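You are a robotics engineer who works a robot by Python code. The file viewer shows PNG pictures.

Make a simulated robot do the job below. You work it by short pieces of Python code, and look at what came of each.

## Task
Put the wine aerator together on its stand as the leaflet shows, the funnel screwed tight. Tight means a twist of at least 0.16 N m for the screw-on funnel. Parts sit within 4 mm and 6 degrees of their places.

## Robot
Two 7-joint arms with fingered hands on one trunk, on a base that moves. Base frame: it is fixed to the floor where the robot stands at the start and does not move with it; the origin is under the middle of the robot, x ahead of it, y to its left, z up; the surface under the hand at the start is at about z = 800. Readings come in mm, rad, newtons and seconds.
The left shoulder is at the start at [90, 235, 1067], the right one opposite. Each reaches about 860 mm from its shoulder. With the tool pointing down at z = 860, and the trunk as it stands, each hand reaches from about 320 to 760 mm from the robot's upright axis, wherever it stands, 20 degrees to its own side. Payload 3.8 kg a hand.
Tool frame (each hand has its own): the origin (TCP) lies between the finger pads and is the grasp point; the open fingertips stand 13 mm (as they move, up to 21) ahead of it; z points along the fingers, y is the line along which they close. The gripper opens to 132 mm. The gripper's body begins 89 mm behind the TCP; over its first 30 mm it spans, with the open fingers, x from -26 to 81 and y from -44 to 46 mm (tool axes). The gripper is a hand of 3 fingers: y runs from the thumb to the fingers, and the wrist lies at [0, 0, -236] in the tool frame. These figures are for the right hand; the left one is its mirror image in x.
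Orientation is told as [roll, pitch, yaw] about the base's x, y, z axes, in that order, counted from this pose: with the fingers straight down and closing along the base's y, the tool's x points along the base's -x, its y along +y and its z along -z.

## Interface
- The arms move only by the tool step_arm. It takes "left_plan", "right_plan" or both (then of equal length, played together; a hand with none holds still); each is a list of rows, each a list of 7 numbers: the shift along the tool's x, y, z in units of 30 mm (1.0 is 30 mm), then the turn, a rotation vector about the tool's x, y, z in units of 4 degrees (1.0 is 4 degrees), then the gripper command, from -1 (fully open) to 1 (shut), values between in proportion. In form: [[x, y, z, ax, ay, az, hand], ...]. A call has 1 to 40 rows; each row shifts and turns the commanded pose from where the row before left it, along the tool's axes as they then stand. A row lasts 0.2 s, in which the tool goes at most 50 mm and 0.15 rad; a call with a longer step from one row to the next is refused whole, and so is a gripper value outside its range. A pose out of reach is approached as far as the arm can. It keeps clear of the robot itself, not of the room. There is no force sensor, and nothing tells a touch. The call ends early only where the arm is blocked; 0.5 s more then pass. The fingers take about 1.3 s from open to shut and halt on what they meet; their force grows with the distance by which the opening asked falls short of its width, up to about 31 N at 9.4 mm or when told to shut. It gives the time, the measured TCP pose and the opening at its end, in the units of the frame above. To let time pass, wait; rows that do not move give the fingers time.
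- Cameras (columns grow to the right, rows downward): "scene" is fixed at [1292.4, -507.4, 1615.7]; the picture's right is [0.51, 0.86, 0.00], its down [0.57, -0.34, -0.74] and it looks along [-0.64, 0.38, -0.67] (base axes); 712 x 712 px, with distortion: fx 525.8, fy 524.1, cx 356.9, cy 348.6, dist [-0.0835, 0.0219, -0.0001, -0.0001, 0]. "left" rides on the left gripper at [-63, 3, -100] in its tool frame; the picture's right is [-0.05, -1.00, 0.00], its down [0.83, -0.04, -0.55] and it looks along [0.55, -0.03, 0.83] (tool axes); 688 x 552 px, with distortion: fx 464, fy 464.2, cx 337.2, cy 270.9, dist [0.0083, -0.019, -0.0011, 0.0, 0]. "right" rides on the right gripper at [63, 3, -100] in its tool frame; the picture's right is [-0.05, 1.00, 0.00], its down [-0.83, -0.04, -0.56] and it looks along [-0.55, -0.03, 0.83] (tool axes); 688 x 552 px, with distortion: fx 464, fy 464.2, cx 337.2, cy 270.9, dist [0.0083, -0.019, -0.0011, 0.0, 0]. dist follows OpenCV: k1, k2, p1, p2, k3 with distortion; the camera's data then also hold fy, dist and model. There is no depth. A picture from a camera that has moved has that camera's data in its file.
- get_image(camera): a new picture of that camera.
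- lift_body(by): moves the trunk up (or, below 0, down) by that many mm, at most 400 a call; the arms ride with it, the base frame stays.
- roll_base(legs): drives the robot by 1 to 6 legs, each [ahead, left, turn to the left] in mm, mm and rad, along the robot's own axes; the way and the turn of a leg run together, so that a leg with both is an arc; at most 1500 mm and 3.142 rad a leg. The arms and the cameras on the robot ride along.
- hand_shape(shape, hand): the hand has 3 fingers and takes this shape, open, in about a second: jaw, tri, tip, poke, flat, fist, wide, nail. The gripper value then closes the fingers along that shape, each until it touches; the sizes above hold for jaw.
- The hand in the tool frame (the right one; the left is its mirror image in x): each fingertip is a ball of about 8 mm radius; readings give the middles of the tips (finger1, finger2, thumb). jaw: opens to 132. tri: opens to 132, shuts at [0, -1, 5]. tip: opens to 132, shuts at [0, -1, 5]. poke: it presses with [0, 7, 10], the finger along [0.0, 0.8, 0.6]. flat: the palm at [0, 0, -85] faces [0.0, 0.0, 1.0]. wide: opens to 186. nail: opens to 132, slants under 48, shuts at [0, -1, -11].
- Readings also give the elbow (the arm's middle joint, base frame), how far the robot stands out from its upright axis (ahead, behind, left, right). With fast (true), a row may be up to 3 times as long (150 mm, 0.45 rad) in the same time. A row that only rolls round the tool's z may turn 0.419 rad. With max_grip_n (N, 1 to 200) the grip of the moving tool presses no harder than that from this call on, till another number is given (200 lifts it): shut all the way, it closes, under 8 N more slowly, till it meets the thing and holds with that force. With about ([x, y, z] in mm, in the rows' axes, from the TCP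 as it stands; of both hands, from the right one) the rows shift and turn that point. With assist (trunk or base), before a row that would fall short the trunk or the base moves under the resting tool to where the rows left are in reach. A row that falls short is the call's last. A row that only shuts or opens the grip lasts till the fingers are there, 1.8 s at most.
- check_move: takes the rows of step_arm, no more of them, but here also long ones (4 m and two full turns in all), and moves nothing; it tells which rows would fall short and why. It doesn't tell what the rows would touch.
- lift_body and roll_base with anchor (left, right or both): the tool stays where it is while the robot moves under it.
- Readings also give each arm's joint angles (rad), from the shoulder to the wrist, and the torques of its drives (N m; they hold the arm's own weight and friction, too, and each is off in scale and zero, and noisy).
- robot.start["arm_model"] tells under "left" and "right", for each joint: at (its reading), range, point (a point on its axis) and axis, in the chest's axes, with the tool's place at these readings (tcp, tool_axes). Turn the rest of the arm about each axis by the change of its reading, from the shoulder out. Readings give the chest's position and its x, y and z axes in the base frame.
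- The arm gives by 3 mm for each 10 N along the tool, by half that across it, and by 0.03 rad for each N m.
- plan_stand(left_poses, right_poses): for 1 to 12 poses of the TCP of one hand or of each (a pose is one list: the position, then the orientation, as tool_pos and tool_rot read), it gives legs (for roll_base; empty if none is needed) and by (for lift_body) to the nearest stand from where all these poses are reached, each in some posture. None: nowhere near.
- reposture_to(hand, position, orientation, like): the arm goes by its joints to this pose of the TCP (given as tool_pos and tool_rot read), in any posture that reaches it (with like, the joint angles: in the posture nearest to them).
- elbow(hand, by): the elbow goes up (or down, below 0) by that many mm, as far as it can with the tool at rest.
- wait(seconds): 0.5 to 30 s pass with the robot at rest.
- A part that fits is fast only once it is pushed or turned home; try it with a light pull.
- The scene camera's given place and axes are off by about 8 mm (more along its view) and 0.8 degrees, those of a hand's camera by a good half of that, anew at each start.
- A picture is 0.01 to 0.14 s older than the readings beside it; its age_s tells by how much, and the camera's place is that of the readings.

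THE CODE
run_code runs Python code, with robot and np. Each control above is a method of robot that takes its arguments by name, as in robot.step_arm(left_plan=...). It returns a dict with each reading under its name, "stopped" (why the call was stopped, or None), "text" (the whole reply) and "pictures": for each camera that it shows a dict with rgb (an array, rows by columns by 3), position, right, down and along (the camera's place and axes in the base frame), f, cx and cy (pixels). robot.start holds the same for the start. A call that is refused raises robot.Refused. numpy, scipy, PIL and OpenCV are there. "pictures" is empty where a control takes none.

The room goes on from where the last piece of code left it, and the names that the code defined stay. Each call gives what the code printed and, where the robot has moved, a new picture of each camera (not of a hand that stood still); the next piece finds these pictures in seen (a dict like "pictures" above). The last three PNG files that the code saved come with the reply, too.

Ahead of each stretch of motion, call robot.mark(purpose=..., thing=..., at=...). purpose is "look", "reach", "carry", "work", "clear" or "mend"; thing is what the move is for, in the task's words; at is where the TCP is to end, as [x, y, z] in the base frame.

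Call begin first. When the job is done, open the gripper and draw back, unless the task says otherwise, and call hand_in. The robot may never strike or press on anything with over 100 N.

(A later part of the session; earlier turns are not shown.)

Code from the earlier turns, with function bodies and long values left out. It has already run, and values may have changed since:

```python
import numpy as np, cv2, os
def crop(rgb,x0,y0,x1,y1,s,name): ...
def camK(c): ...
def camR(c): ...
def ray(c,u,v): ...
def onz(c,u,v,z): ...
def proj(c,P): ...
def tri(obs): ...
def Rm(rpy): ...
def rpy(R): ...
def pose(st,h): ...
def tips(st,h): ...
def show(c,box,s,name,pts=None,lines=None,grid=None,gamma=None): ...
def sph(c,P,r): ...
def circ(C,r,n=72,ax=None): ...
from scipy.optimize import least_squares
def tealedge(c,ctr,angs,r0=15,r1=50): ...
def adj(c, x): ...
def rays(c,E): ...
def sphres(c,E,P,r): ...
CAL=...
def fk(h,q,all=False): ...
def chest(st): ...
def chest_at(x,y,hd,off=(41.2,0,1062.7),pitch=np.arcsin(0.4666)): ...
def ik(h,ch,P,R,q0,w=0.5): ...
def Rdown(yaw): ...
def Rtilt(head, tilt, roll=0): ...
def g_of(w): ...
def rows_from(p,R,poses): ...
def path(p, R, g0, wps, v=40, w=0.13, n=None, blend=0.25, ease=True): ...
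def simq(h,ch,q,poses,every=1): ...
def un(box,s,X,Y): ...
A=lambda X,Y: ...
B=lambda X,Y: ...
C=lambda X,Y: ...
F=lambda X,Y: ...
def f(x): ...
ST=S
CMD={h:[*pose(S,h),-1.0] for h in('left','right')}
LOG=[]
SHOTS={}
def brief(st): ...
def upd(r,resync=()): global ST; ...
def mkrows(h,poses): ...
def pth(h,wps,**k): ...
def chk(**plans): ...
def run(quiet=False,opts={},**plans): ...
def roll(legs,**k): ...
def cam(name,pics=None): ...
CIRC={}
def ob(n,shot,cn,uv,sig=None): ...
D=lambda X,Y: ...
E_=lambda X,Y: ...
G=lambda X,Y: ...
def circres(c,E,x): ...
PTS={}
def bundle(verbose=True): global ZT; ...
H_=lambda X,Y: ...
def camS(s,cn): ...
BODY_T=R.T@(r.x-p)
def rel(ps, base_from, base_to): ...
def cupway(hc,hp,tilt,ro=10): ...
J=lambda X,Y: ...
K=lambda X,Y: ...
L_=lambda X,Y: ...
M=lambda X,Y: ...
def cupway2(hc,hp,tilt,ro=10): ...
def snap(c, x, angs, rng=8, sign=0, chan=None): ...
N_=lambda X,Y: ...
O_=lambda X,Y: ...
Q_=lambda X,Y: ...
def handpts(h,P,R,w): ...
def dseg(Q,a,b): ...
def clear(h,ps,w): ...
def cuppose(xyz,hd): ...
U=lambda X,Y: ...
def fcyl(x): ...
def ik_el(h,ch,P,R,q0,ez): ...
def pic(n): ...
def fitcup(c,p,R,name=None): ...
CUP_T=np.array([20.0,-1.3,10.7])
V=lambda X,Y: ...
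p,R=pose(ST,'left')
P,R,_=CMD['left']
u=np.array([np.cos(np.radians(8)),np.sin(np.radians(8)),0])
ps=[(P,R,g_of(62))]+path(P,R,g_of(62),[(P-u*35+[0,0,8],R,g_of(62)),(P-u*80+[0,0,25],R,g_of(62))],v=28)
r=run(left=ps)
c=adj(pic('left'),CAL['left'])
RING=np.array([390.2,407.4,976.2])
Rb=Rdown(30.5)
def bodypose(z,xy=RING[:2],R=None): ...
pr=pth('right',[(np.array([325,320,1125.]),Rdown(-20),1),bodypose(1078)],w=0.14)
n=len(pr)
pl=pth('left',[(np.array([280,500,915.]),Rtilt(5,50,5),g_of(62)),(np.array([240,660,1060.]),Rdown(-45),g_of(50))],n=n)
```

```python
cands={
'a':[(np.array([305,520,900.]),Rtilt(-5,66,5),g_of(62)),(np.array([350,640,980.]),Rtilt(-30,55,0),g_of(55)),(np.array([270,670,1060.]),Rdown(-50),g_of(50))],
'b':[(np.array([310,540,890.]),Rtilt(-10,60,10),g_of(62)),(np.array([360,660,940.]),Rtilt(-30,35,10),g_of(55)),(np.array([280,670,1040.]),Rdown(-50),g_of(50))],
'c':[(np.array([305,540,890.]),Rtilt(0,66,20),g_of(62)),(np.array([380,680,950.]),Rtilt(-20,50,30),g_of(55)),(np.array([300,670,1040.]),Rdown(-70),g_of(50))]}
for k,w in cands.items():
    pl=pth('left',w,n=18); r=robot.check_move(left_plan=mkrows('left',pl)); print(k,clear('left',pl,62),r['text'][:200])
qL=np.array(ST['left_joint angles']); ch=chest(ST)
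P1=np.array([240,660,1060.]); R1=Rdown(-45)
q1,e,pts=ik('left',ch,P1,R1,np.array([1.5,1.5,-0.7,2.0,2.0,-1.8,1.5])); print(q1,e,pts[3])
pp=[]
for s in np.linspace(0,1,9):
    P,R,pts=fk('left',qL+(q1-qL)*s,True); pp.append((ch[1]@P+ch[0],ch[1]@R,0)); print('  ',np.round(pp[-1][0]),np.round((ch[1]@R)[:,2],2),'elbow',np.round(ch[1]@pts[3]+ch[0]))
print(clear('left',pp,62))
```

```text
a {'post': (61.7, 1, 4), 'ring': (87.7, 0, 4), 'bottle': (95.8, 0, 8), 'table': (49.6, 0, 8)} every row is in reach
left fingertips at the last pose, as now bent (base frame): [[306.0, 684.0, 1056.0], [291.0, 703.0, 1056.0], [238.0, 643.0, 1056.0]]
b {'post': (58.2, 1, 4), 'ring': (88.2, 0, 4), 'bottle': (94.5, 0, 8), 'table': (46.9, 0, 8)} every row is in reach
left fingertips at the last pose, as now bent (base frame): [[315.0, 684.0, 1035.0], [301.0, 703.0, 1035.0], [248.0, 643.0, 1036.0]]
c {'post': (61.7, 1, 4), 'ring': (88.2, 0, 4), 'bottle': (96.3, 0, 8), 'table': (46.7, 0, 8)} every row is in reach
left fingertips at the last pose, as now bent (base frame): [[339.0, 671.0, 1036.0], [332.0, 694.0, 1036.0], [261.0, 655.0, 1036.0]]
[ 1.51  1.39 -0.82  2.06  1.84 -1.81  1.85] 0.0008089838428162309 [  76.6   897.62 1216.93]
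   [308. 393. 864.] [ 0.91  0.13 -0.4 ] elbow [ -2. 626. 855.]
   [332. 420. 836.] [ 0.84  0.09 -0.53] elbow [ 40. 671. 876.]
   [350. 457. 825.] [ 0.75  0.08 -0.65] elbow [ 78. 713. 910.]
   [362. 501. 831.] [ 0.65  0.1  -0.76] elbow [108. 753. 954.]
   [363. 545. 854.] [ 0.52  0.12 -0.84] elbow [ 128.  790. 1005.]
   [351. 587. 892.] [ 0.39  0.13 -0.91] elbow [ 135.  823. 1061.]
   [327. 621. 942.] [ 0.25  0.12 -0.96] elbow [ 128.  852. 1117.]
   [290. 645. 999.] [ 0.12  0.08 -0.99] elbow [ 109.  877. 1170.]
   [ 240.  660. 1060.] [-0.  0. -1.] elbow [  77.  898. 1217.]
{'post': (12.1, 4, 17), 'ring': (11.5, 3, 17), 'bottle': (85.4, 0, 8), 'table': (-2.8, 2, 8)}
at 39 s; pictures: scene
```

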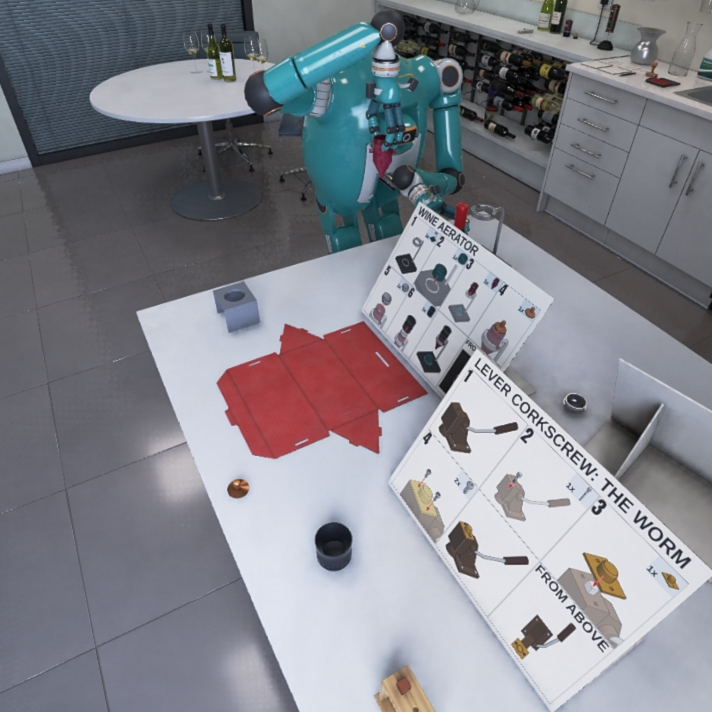

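```python
pl=pth('left',cands['a'],n=18); pr=pth('right',[(np.array([325,320,1125.]),Rdown(-20),1),bodypose(1078)],n=18)
c_=chk(left=pl,right=pr)
robot.mark(purpose='carry',thing='aerator body',at=bodypose(995)[0].tolist())
if 'fall short' not in c_['text']:
    r=run(left=pl,right=pr,opts=dict(max_grip_n=20)); brief(r)
    c=adj(pic('right'),CAL['right']); p,R=pose(ST,'right')
    show(c,(180,40,480,400),3,'a.png',gamma=0.7,grid=20,lines=[proj(c,circ(RING,33.3)),proj(c,circ(RING,24.8)),proj(c,circ(p+R@BODY_T,23.6))])
```

```text
every row is in reach
left fingertips at the last pose, as now bent (base frame): [[306.0, 684.0, 1056.0], [291.0, 703.0, 1056.0], [238.0, 643.0, 1056.0]]
right fingertips at the last pose, as now bent (base frame): [[368.0, 427.0, 1073.0], [389.0, 438.0, 1073.0], [406.0, 385.0, 1074.0]]
left err [ 0.5 -1.3 -0.8] [ 0.37 -0.44  0.32]
right err [-1.05  0.57 -1.4 ] [-0.06  0.1   0.04]
t 44.2 stopped None base [-153.2, 400.3, 0.004] chest [-150.6, 398.5, 1160.9]
left [270.5, 668.7, 1059.2] [  0.6   0.  -49.7] w 49.4 q [1.438, 1.302, -0.716, 1.941, 1.751, -1.904, 1.703] elb [94.4, 885.8, 1190.6]
right [390.4, 408.9, 1076.6] [ 0.   0.1 30.5] w 38.9 q [2.007, 0.48, -1.218, 1.023, 1.717, -1.765, -1.101] elb [208.0, 180.0, 1251.8]
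at 44 s; pictures: scene, right, left, a.png
```

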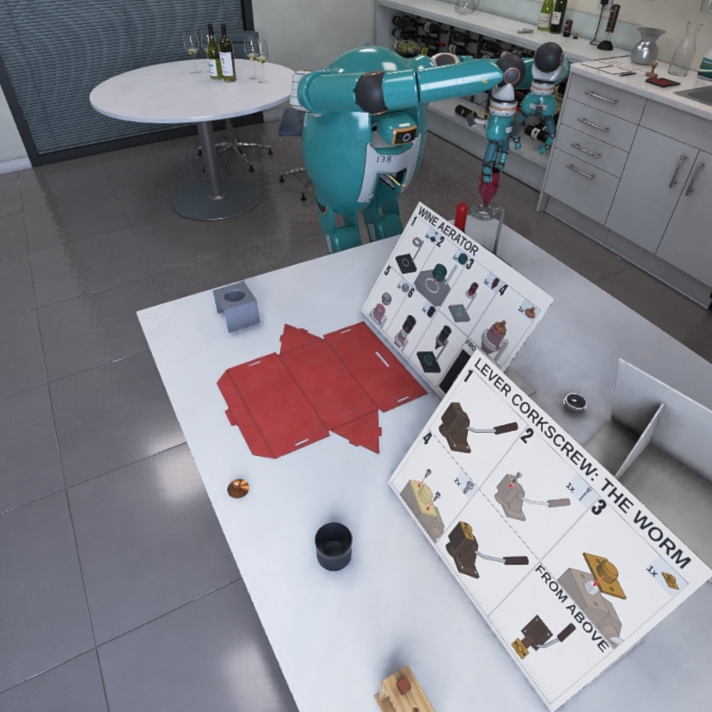

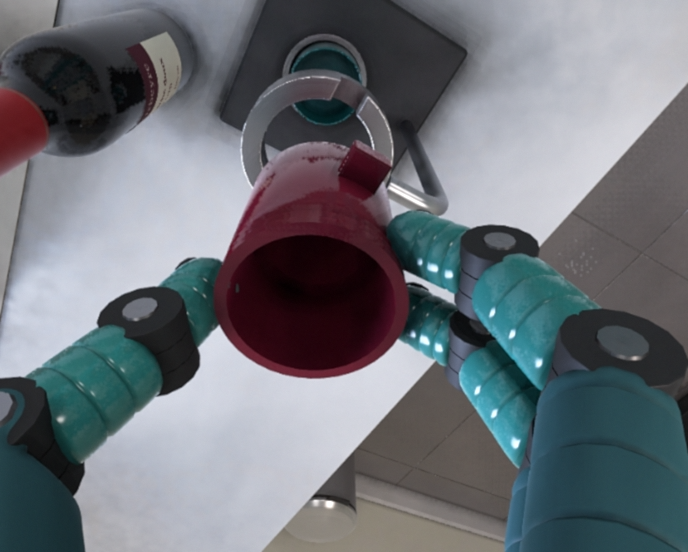

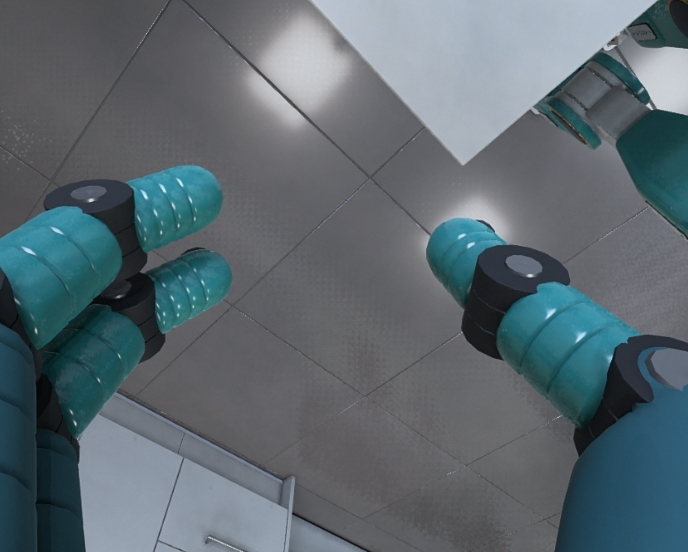

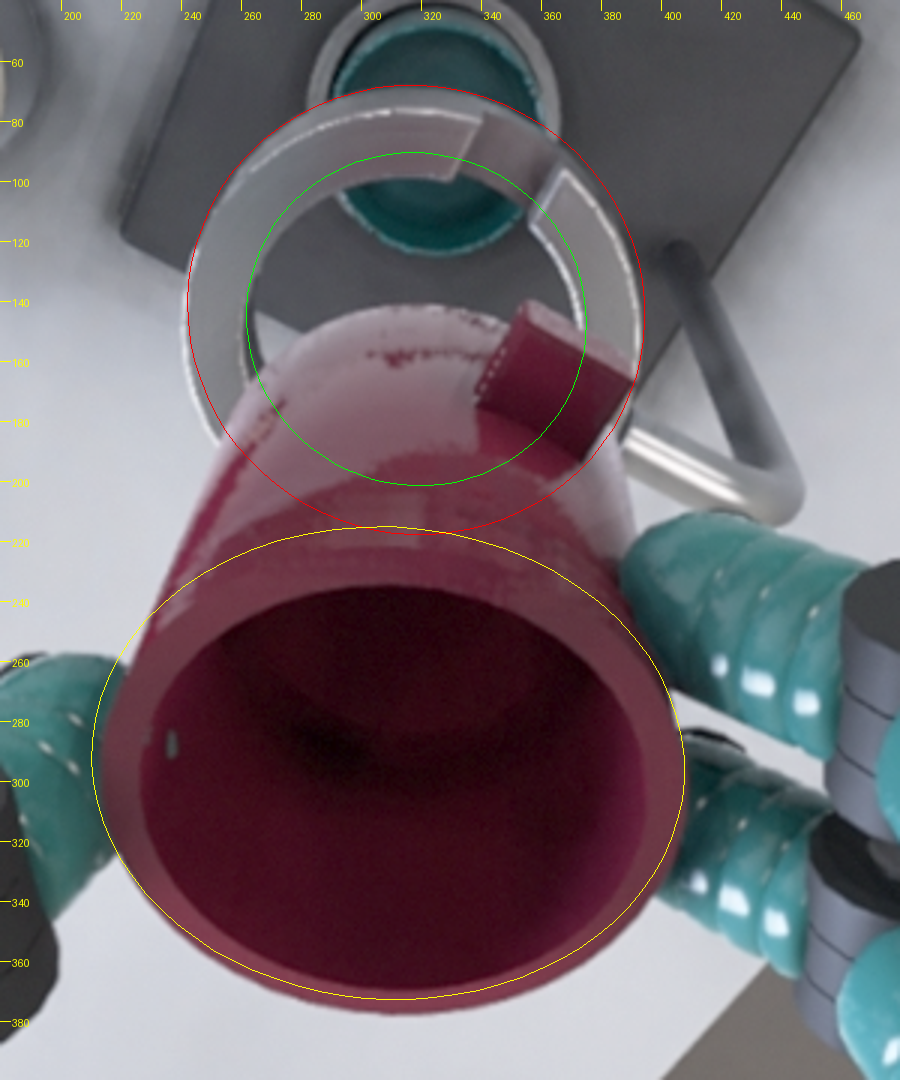

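```python
SHOTS['s14']=(dict(seen),ST); c=cam('right')
show(c,(210,20,480,230),4.5,'a.png',gamma=0.7,grid=10)
show(seen['scene'],(455,150,520,240),12,'b.png',grid=5,lines=[proj(cam('scene'),circ(RING,33.3)),proj(cam('scene'),circ(p+R@BODY_T,23.6)),proj(cam('scene'),[p+R@BODY_T,p+R@BODY_T-[0,0,100]])]+[sph(cam('scene'),P,8) for P in tips(ST,'right')])
for s in SHOTS:
    for h in('left','right'):
        if h in SHOTS[s][0] and h+'_tool_pos' in SHOTS[s][1]:
            pp,RR=pose(SHOTS[s][1],h); cc=SHOTS[s][0][h]; print(s,h,RR.T@(cc['position']-pp),np.round(RR.T@cc['along'],4).tolist())
```

```text
s1 left [ -61.6     4.7  -100.84] [0.5544, -0.029, 0.8317]
s1 right [  63.2     3.93 -101.8 ] [-0.5554, -0.0267, 0.8311]
s2 left [ -61.7     4.7  -100.74] [0.5548, -0.0292, 0.8315]
s2 right [  62.56    3.02 -100.78] [-0.5529, -0.0337, 0.8325]
s0 left [ -62.3     2.8  -102.04] [0.5541, -0.0303, 0.832]
s0 right [  63.7     2.26 -101.3 ] [-0.5532, -0.0283, 0.8326]
s3 left [ -61.7     4.7  -100.74] [0.5548, -0.029, 0.8314]
s3 right [  63.26    3.27 -102.12] [-0.554, -0.0272, 0.8321]
s4 left [ -61.8     4.7  -100.74] [0.5551, -0.0288, 0.8313]
s4 right [  64.3     2.49 -100.25] [-0.5537, -0.0274, 0.8322]
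s5 left [ -62.71    2.05 -100.51] [0.5538, -0.029, 0.8321]
s5 right [ 62.59   4.41 -99.91] [-0.5547, -0.0284, 0.8315]
s6 left [ -62.22    2.99 -102.07] [0.5539, -0.0296, 0.832]
s6 right [  64.1     2.81 -101.28] [-0.5548, -0.0275, 0.8316]
s7 left [ -64.      2.88 -101.48] [0.5537, -0.0279, 0.8322]
s7 right [  64.1     3.01 -101.28] [-0.5549, -0.0289, 0.8314]
s8 left [ -63.31    2.5  -100.83] [0.5549, -0.0284, 0.8314]
s8 right [  64.      2.81 -101.28] [-0.5549, -0.0275, 0.8315]
s9 left [ -63.11    2.67 -100.85] [0.5549, -0.0295, 0.8314]
s9 right [  64.      2.81 -101.38] [-0.5546, -0.0276, 0.8317]
s10 left [ -61.93    1.82 -101.07] [0.5559, -0.0274, 0.8308]
s10 right [  63.89    2.81 -101.41] [-0.5533, -0.0275, 0.8325]
s11 left [ -64.1     3.46 -102.48] [0.5547, -0.0279, 0.8316]
s12 left [ -62.53    3.62 -100.62] [0.5532, -0.0296, 0.8326]
s12 right [  65.49    3.38 -101.21] [-0.5549, -0.0293, 0.8313]
s13 left [-62.76   2.66 -99.33] [0.5542, -0.0268, 0.8319]
s13 right [  61.91    3.54 -102.26] [-0.5552, -0.0279, 0.8313]
s14 left [ -60.46    2.55 -101.08] [0.5529, -0.0312, 0.8327]
s14 right [  61.79    4.05 -101.68] [-0.5563, -0.0302, 0.8304]
at 44 s; pictures: a.png, b.png
```

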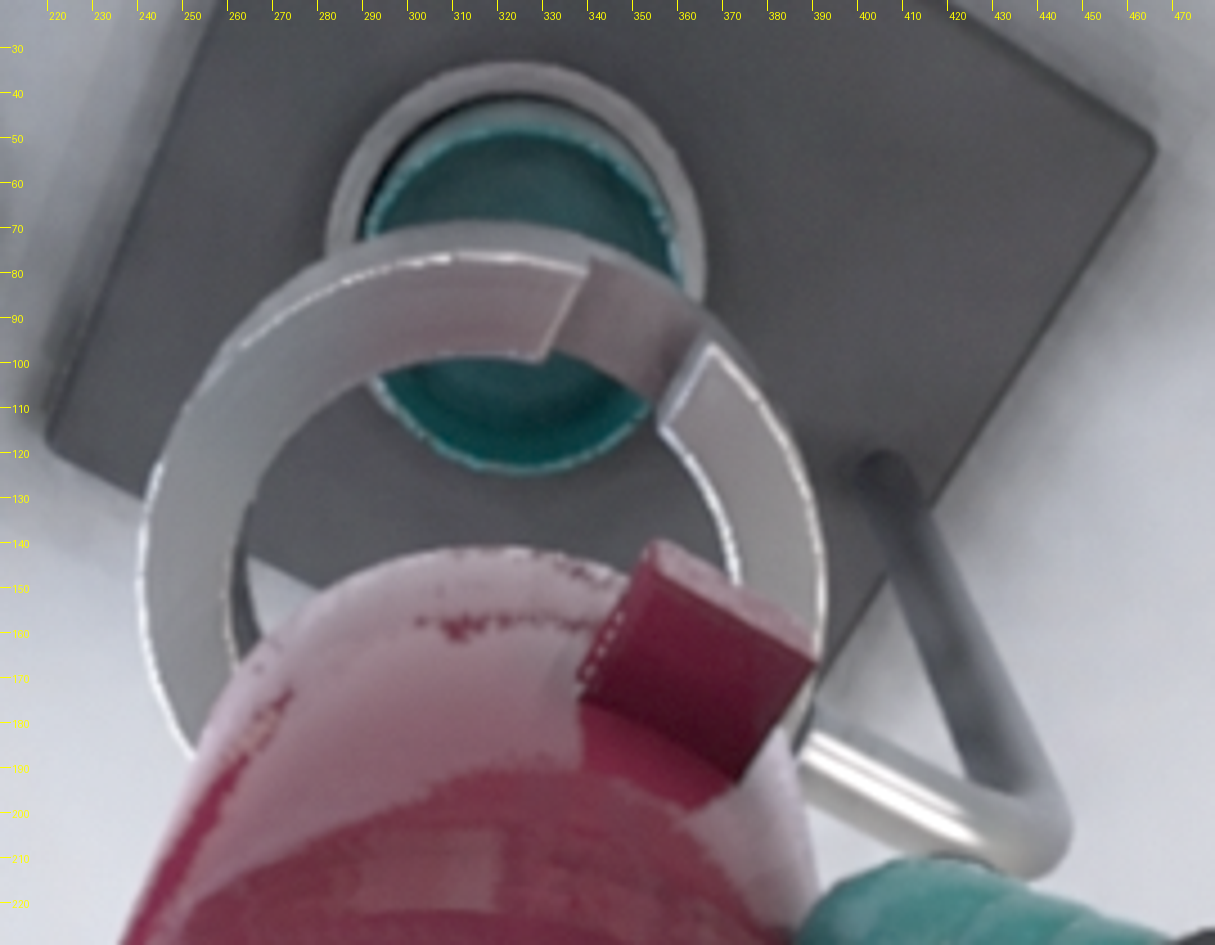

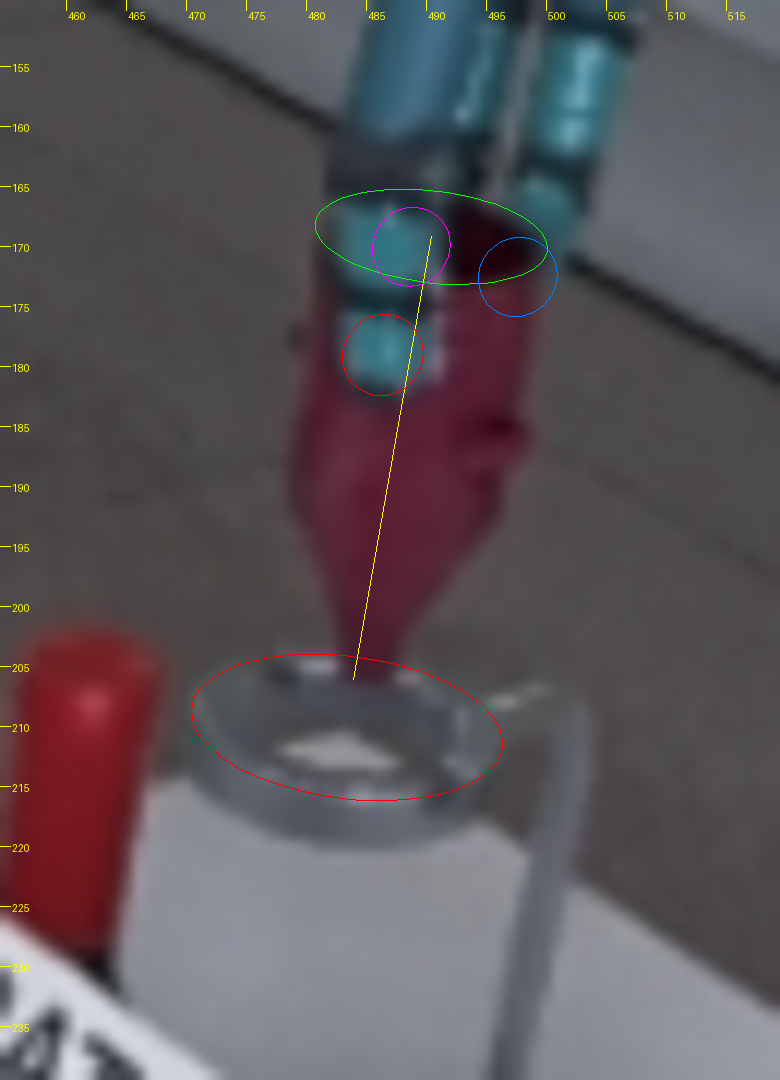

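```python
CAMT={'right':np.array([63.1,3.1,-101.1]),'left':np.array([-63.1,3.1,-101.1])}
def fuse(c,st,h):
    if c.get('fused'): return c
    p,R=pose(st,h); d=dict(c); d['position']=0.5*(np.array(c['position'])+p+R@CAMT[h]); d['fused']=True; return d
for s in SHOTS:
    for h in('left','right'):
        if h in SHOTS[s][0]: SHOTS[s][0][h]=fuse(SHOTS[s][0][h],SHOTS[s][1],h)
def shot(name,cams=('left','right','scene')):
    d={}
    for n in cams:
        raw=pic(n); d[n]=fuse(raw,ST,n) if n!='scene' else raw
    SHOTS[name]=(d,ST); return [adj(d[n],CAL[n]) for n in cams]
W=lambda X,Y:un((210,20),4.5,X,Y)
CIRC['ringout']['obs'].append(('s14','right',[W(*p) for p in[(138,580),(157,467),(238,345),(350,278),(470,253),(585,271),(713,342),(790,445),(828,580),(192,755),(150,675)]]))
CIRC['seat']['obs'].append(('s14','right',[W(*p) for p in[(325,245),(375,125),(515,61),(650,120),(706,260)]]))
ob('n1','s0','left',O_(466,394),1.0); ob('n1','s14','right',W(711,343),1.0)
ob('n2','s0','left',O_(568,402),1.0); ob('n2','s14','right',W(585,273),1.0)
ob('n3','s0','left',O_(461,322),1.0); ob('n3','s14','right',W(659,428),1.0)
ob('n4','s0','left',O_(557,336),1.0); ob('n4','s14','right',W(541,361),1.0)
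bundle()
for n in('n1','n2','n3','n4'): print(n,PTS[n])
c=camS('s14','right'); rx=CIRC['ringout']['x']
Ein=[W(*p) for p in[(228,570),(280,440),(370,375),(470,355),(710,490),(740,570)]]
r=least_squares(lambda x:circres(c,Ein,np.r_[x[:2],rx[2],x[2]]),[390,406,25]); print('inner',r.x)
X_=lambda X,Y:un((180,40),3,X,Y)
Eb=[X_(*p) for p in[(101,770),(688,790),(395,546),(400,1015),(200,942),(600,945)]]
r=least_squares(lambda x:circres(c,Eb,np.r_[x,23.62]),p+R@BODY_T); print('rim',r.x,r.fun,p+R@BODY_T); rim=r.x
Q=np.array([onz(c,*W(*q),rim[2]-28) for q in[(643,563),(812,660),(582,682),(740,780)]]); m=Q[:2].mean(0)-rim; m2=Q[:2].mean(0)-Q[2:].mean(0)
print('lug',np.degrees(np.arctan2(m[1],m[0])),np.degrees(np.arctan2(m2[1],m2[0])),Q)
m=(PTS['n1']+PTS['n2'])/2-rx[:3]; print('notch',np.degrees(np.arctan2(m[1],m[0])))
```

```text
scene [-0.1  -3.79  4.11 -0.47  0.06 -0.49] +- [3.72 4.18 1.88 0.19 0.15 0.08]
right [ 5.66 -9.71 -1.49 -0.08  0.19  0.07] +- [0.72 0.58 0.66 0.11 0.15 0.12]
left [ 4.25 -0.23  5.95 -0.15 -0.59  0.3 ] +- [0.68 0.65 0.86 0.2  0.24 0.26]
ZT 801.2085458083358 1.0632066418159196 rms 0.4034122540991064
bodyrim [ 274.7  -242.62  904.05   23.63] +- [0.89 0.59 1.73 0.28]
cuprim [699.49 504.33 824.69  24.87] +- [0.84 0.71 0.92 0.19]
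ringout [391.11 406.79 977.89  33.06] +- [0.59 0.54 0.88 0.21]
seat [392.02 407.2  820.64  30.49] +- [0.96 0.61 1.24 0.3 ]
outliers [('ringout', 's0', 'left', array([-1.2, -0. ,  0.5,  0.9,  0.3, -0.3, -0.5, -0.3,  0.2,  0.4,  1.6,  0.5]))]
n1 [358.92 413.96 977.82]
n2 [358.67 400.72 978.18]
n3 [367.97 413.6  976.31]
n4 [367.23 400.84 977.98]
inner [391.51 407.01  25.  ]
rim [ 389.38  408.35 1084.68] [-0.3  -0.08 -0.03 -1.73  1.24  0.8 ] [ 389.17  407.98 1086.68]
lug 178.96108217048302 -179.1168239021524 [[ 357.15  403.15 1056.68]
 [ 357.67  414.7  1056.68]
 [ 365.06  403.36 1056.68]
 [ 366.19  414.75 1056.68]]
notch 179.02292648039509
at 44 s; pictures: none, as the robot has not moved
```

```python
RING=np.array([391.3,406.9,977.9]); P,R,g=CMD['right']; t1=np.array([P[0]+1.5,P[1]-1.0,1012.])
ps=pth('right',[(np.array([t1[0],t1[1],1050.]),R,1),(t1,R,1)],v=16)
r=run(right=ps); print(r['right_tool_pos'],r['right_fingertips'],r['right_joint torques'])
c,=shot('s15',['right']); p,R=pose(ST,'right')
show(c,(180,80,480,400),3.4,'a.png',gamma=0.7,grid=20,lines=[proj(c,circ(RING,33.1)),proj(c,circ(p+R@BODY_T,23.6))],pts=proj(c,[PTS['n1'],PTS['n2']]))
```

```text
right err [-0.25  0.57  0.8 ] [-0.06  0.1   0.04]
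[392.7, 407.9, 1012.8] [[12.4, 26.0, 4.8], [-11.6, 25.8, 5.5], [-0.2, -29.6, 4.0]] [16.73, 4.84, 7.3, 2.66, -0.03, 0.41, -0.01]
at 46 s; pictures: scene, right, a.png
```

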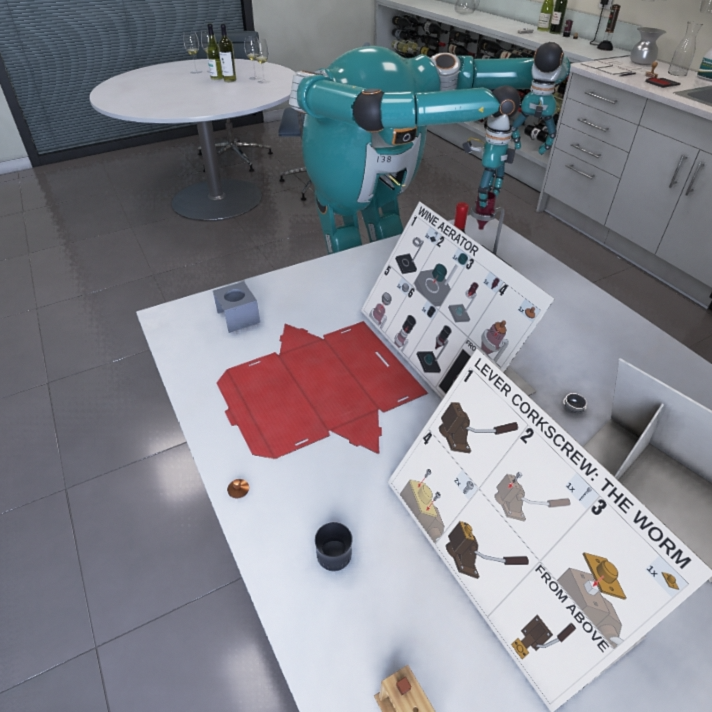

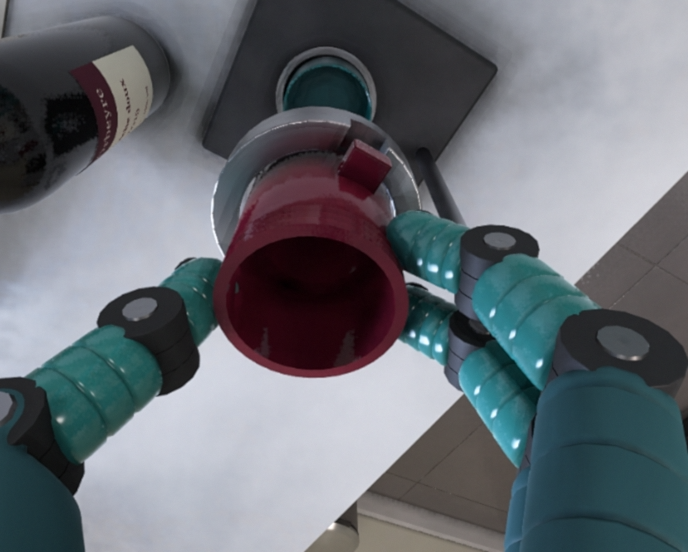

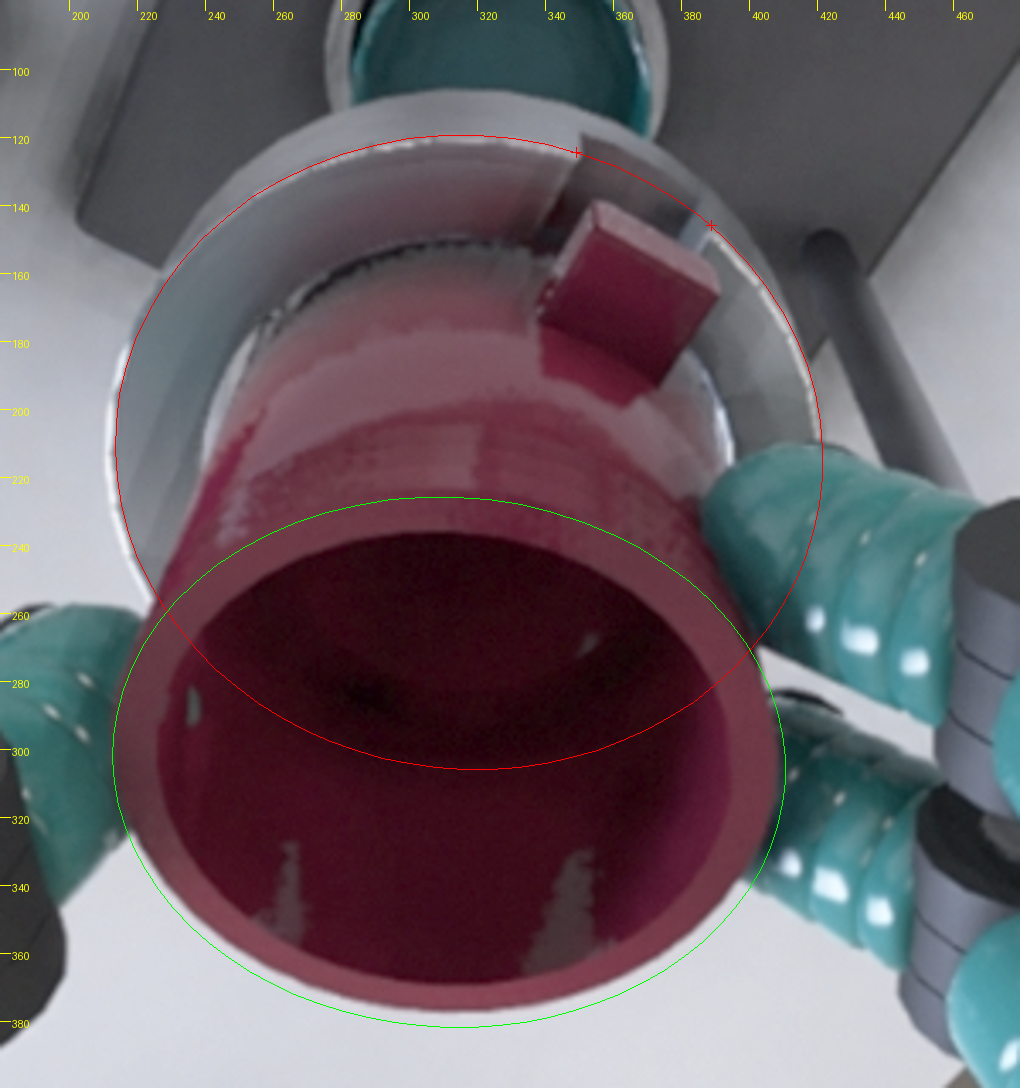

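```python
Y_=lambda X,Y:un((180,80),3.4,X,Y)
Eb=[Y_(*p) for p in[(112,745),(779,770),(440,486),(455,1010),(220,925),(680,930)]]
r=least_squares(lambda x:circres(c,Eb,np.r_[x,23.62]),p+R@BODY_T); rim=r.x; print('rim',rim)
lug=np.array([onz(c,*Y_(*q),rim[2]-28) for q in[(590,232),(719,290),(538,318),(660,388)]]); nt=np.array([onz(c,*Y_(*q),977.9) for q in[(573,160),(708,235)]]); print(lug,nt)
dy=nt[:,1].mean()-lug[:2,1].mean(); print('dy',dy)
if abs(dy)<1.3:
    P,R,g=CMD['right']
    r=run(right=[(np.array([P[0],P[1]+dy*.5,z]),R,1) for z in(1007,1002,998.5,996)]); print(r['right_tool_pos'],r['right_fingertips'],r['right_joint torques'])
    c,=shot('s16',['right']); p,R=pose(ST,'right')
    show(c,(180,80,480,400),3.4,'a.png',gamma=0.7,grid=20)
```

```text
rim [ 391.92  406.83 1020.4 ]
[[360.05 402.18 992.4 ]
 [359.47 413.29 992.4 ]
 [367.98 401.85 992.4 ]
 [368.72 413.34 992.4 ]] [[359.45 400.77 977.9 ]
 [359.74 414.05 977.9 ]]
dy -0.32764723499929005
right err [-0.15  1.03  4.2 ] [-0.1  -0.06  0.04]
[392.8, 408.2, 1000.2] [[12.4, 26.0, 4.8], [-11.6, 25.8, 5.5], [-0.2, -29.6, 4.0]] [14.3, 2.47, 6.39, 2.08, -0.04, 0.98, -0.03]
at 47 s; pictures: scene, right, a.png
```

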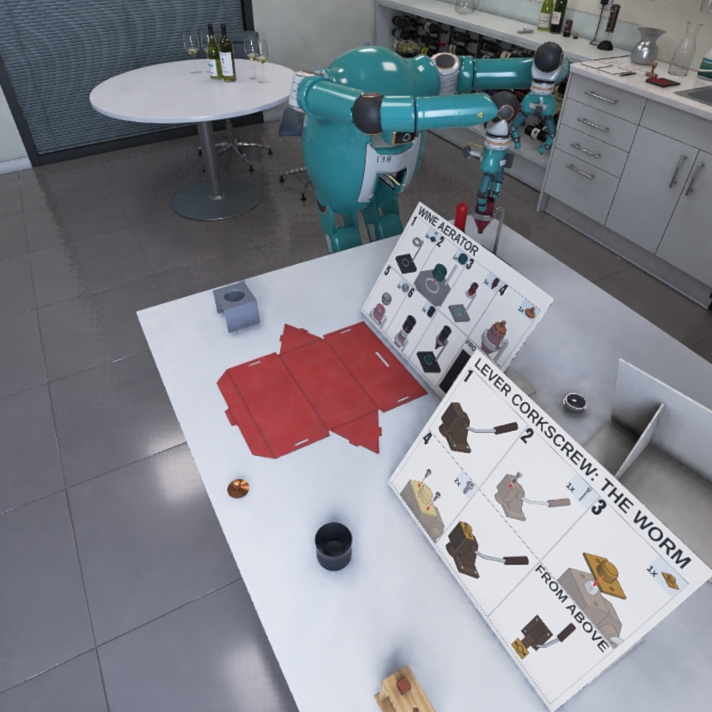

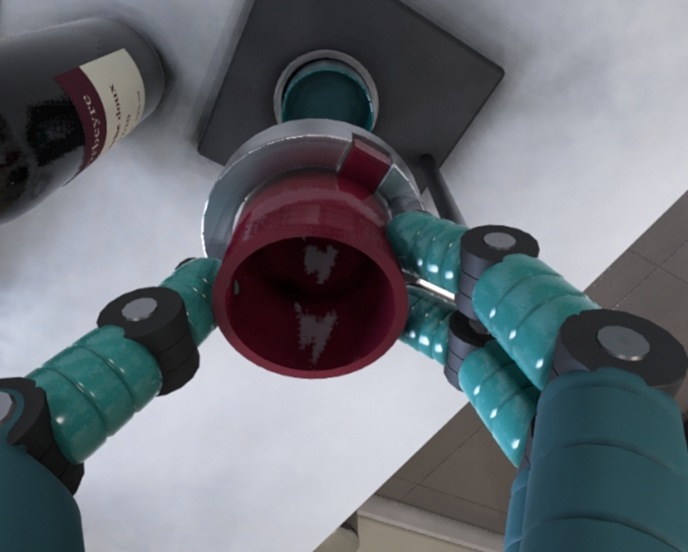

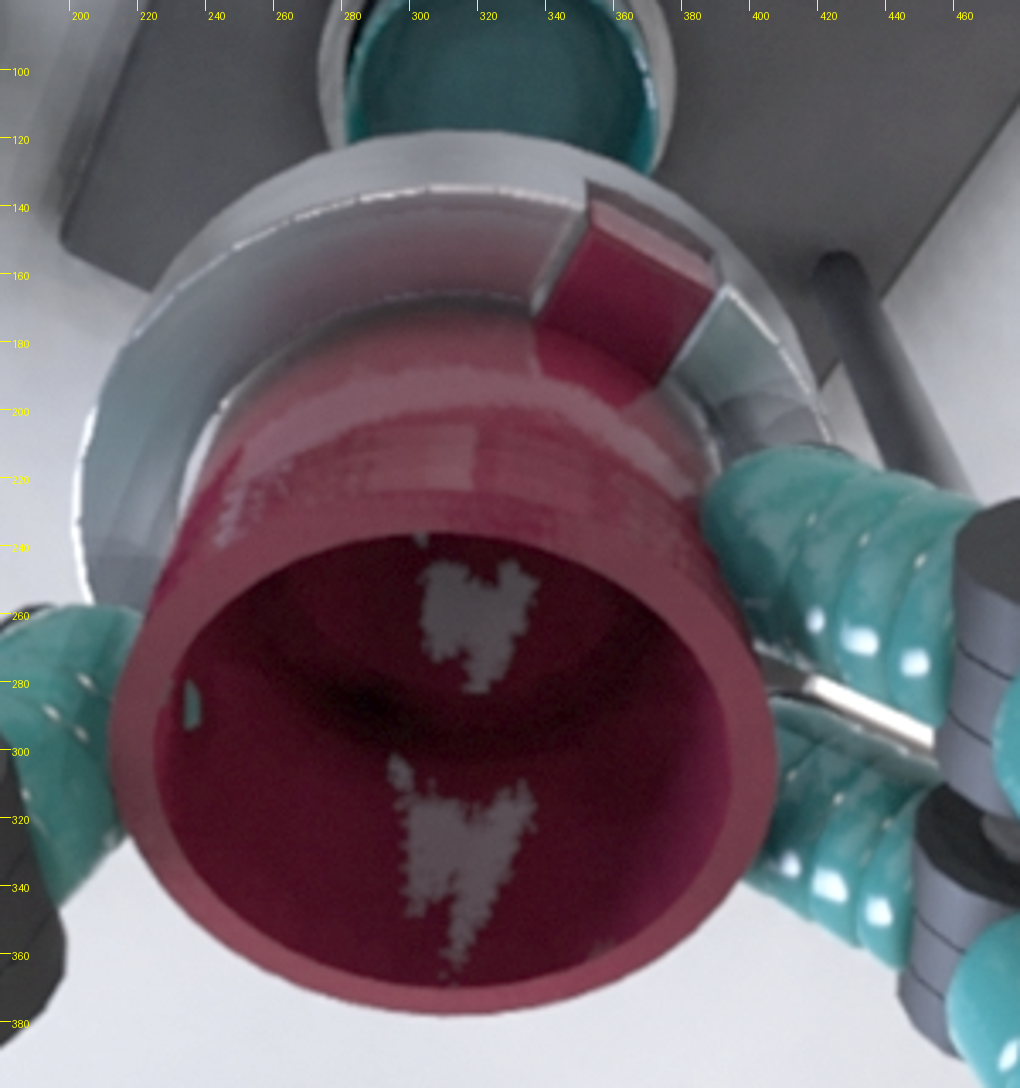

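```python
P,R,g=CMD['right']; P=P+[0,0,2]
robot.mark(purpose='clear',thing='aerator body',at=(P+[0,0,90]).tolist())
ps=[(P,R,1.0),(P,R,g_of(72))]+path(P,R,g_of(72),[(P+[0,0,40],R,g_of(74)),(P+[-10,-4,90],R,g_of(80))],v=35)
r=run(right=ps[1:]); brief(r)
c,cS=shot('s17',['right','scene'])
show(c,(200,60,460,320),4,'a.png',gamma=0.55,grid=10,lines=[proj(c,circ(RING,33.1)),proj(c,circ([*RING[:2],1008],23.6))])
show(cS,(455,170,520,250),12,'b.png',grid=5)
```

```text
right err [ 0.05  2.63 -0.7 ] [0.   0.   0.04]
t 48.2 stopped None base [-153.2, 400.3, 0.004] chest [-150.7, 398.3, 1160.9]
left [269.9, 669.2, 1058.9] [  0.6   0.  -49.7] w 49.4 q [1.438, 1.302, -0.716, 1.941, 1.751, -1.904, 1.702] elb [91.9, 888.4, 1195.0]
right [383.0, 405.8, 1087.3] [ 0.   0.  30.5] w 77.6 q [2.007, 0.501, -1.19, 1.061, 1.716, -1.789, -1.077] elb [211.7, 172.8, 1256.7]
at 48 s; pictures: scene, right, a.png, b.png
```

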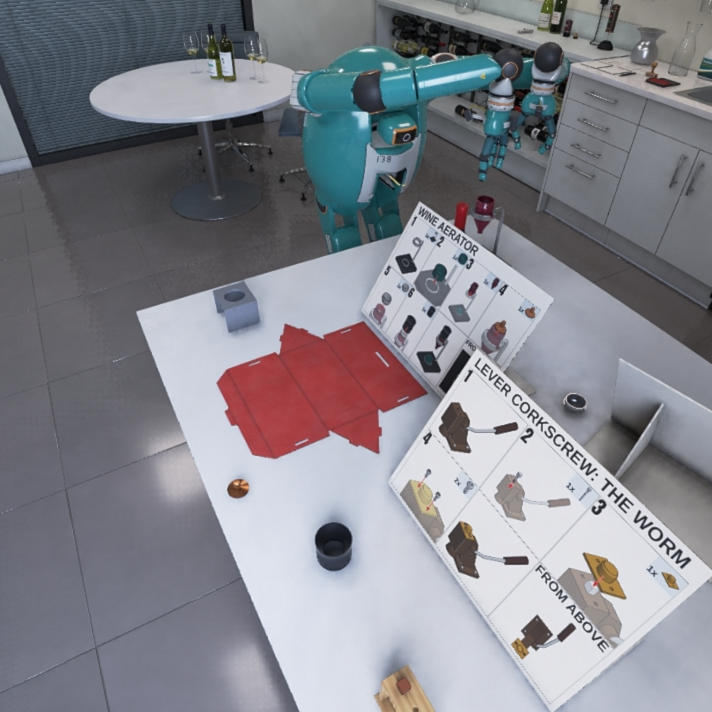

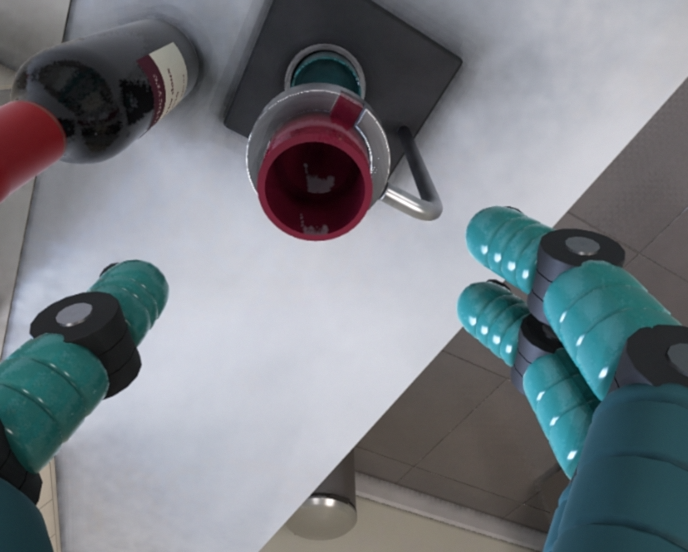

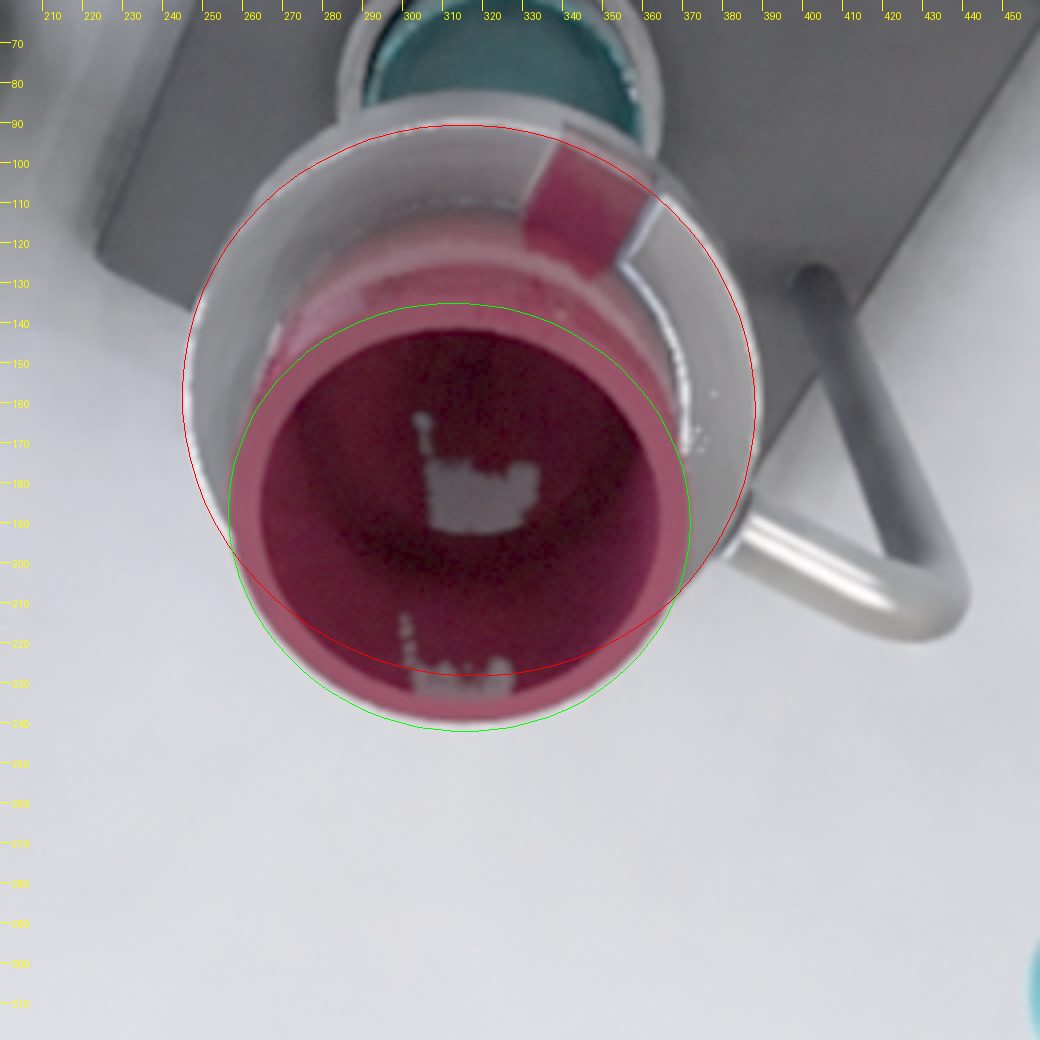

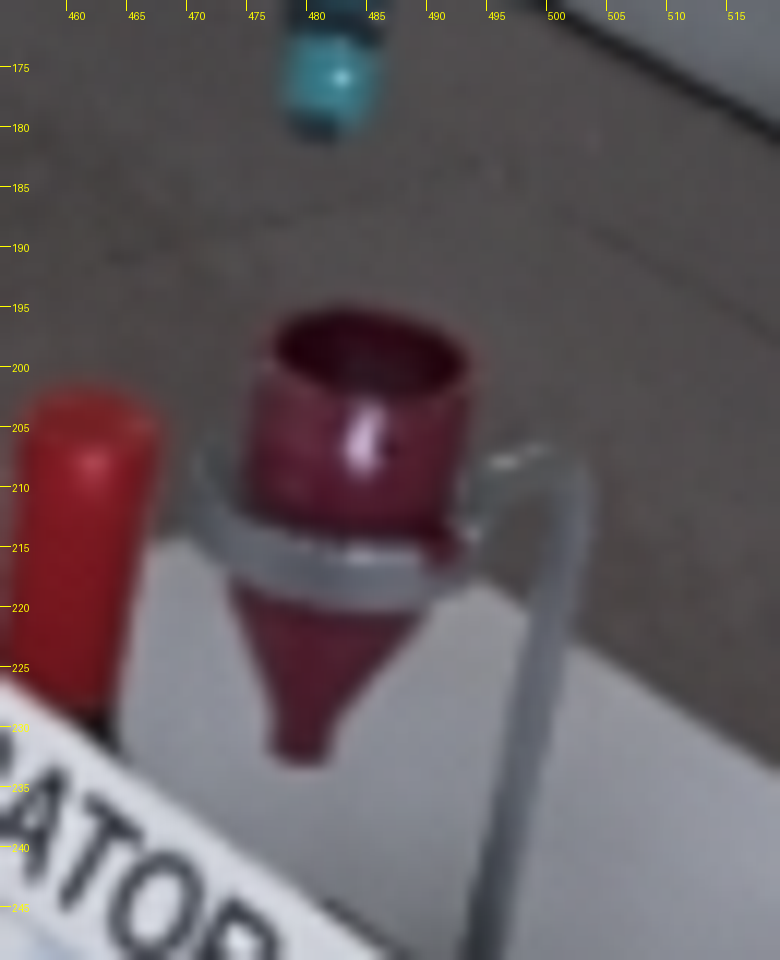

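```python
Z_=lambda X,Y:un((200,60),4,X,Y)
CIRC['rim2']=dict(x=[391,407,1007,23.6],obs=[('s17','right',[Z_(*p) for p in[(231,515),(690,515),(460,300),(465,723),(300,662),(625,662),(300,365),(620,362)]]),('s17','scene',[un((455,170),12,*p) for p in[(262,340),(478,365),(340,306),(420,320)]])])
def twist(b,leg):
    a,l,t=leg; V=np.eye(2) if abs(t)<1e-9 else np.array([[np.sin(t),-(1-np.cos(t))],[1-np.cos(t),np.sin(t)]])/t
    c,s=np.cos(b[2]),np.sin(b[2]); d=np.array([[c,-s],[s,c]])@V@[a,l]; return np.array([b[0]+d[0],b[1]+d[1],b[2]+t])
def leg_to(b,e):
    t=e[2]-b[2]; V=np.eye(2) if abs(t)<1e-9 else np.array([[np.sin(t),-(1-np.cos(t))],[1-np.cos(t),np.sin(t)]])/t
    c,s=np.cos(b[2]),np.sin(b[2]); v=np.linalg.solve(V,np.array([[c,s],[-s,c]])@(np.array(e[:2])-b[:2])); return [v[0],v[1],t]
robot.mark(purpose='reach',thing='diffuser and funnel',at=[933,-332,960])
ps=pth('right',[(np.array([270,230,1090.]),Rdown(40),g_of(90))]); r=run(right=ps)
b0=np.array(ST['robot x, y, heading']); b1=np.array([-215,-459,0]); b2=np.array([120,-800,np.pi/2]); b3=np.array([830,-815,np.pi/2])
legs=[leg_to(b0,b1),leg_to(b1,b2),leg_to(b2,b3)]; print(np.round(legs,2))
r=roll(legs[:2]); brief(r)
```

```text
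right err [ 0.4  1.3 -1. ] [-0.21 -0.02 -0.35]
[[ -63.52 -859.18   -0.  ]
 [  -4.71 -530.93    1.57]
 [ -15.   -710.      0.  ]]
t 62.9 stopped None base [111.4, -808.6, 1.583] chest [113.1, -802.6, 1161.0]
left [-158.8, -382.1, 1060.0] [ 0.6 -0.1 40.6] w 49.4 q [1.438, 1.302, -0.717, 1.939, 1.749, -1.904, 1.702] elb [-377.6, -560.2, 1196.1]
right [279.1, -381.1, 1088.3] [ -0.2   0.2 129.9] w 88.7 q [1.82, 1.147, -1.059, 1.895, 1.878, -1.792, -1.047] elb [539.9, -505.4, 1252.4]
at 63 s; pictures: scene, right, left
```

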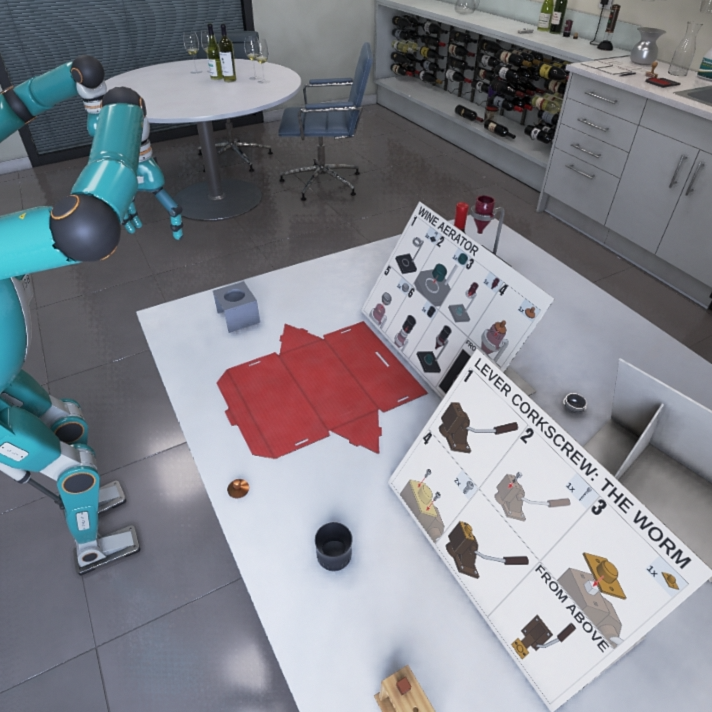

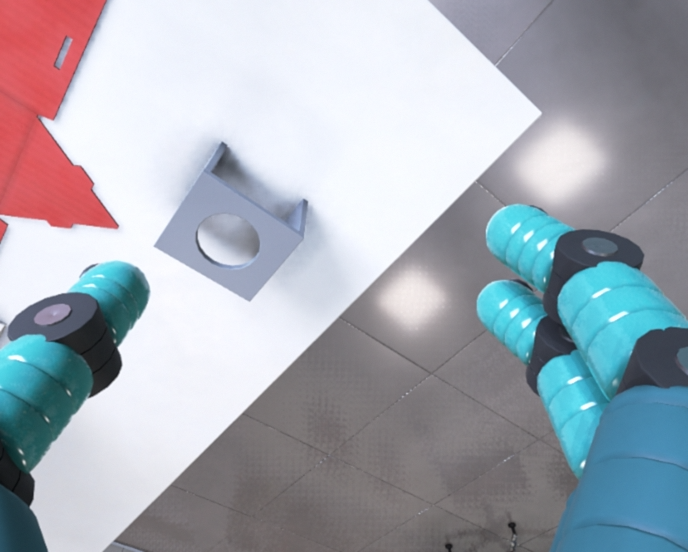

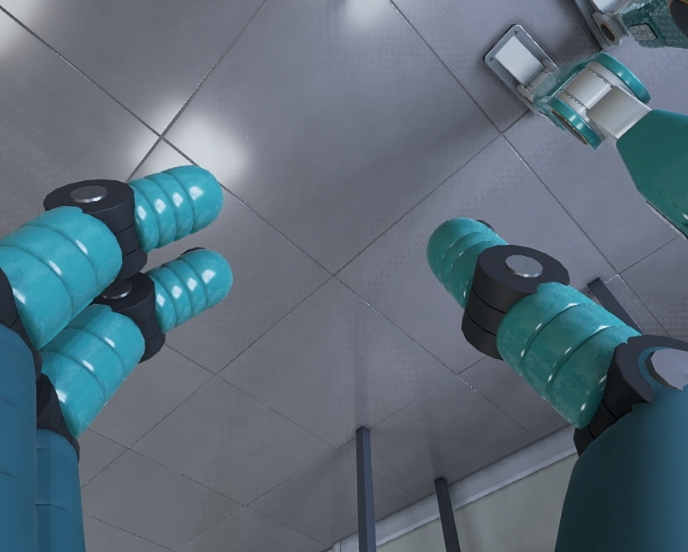

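```python
SHOTS['s18']=({h:fuse(seen[h],ST,h) for h in('left','right')},ST)
c=camS('s18','left'); print([onz(c,*uv,0) for uv in[(363,430),(440,481),(594,283)]])
c=camS('s18','right'); print(proj(c,[PTS['tc'],PTS['h3'],PTS['h1'],PTS['h2'],PTS['h4'],PTS['red0']]))
r=roll([leg_to(np.array(ST['robot x, y, heading']),[830,-815,np.pi/2])]); brief(r)
```

```text
[array([-1165.15, -1437.88,     0.  ]), array([-1179.12, -1914.37,     0.  ]), array([ -189.13, -1451.93,     0.  ])]
[[542.3  113.13]
 [304.27 236.88]
 [202.17 171.26]
 [153.61 245.87]
 [249.49 301.08]
 [117.57 227.  ]]
t 69.8 stopped None base [835.4, -812.9, 1.565] chest [833.8, -812.7, 1160.7]
left [567.2, -387.8, 1059.7] [ 0.6  0.  39.6] w 49.4 q [1.438, 1.302, -0.717, 1.939, 1.749, -1.904, 1.702] elb [347.8, -563.0, 1194.8]
right [1005.3, -393.7, 1089.1] [ -0.1   0.2 128.9] w 88.7 q [1.82, 1.147, -1.059, 1.895, 1.878, -1.792, -1.047] elb [1263.3, -526.4, 1252.9]
at 70 s; pictures: scene, right, left
```

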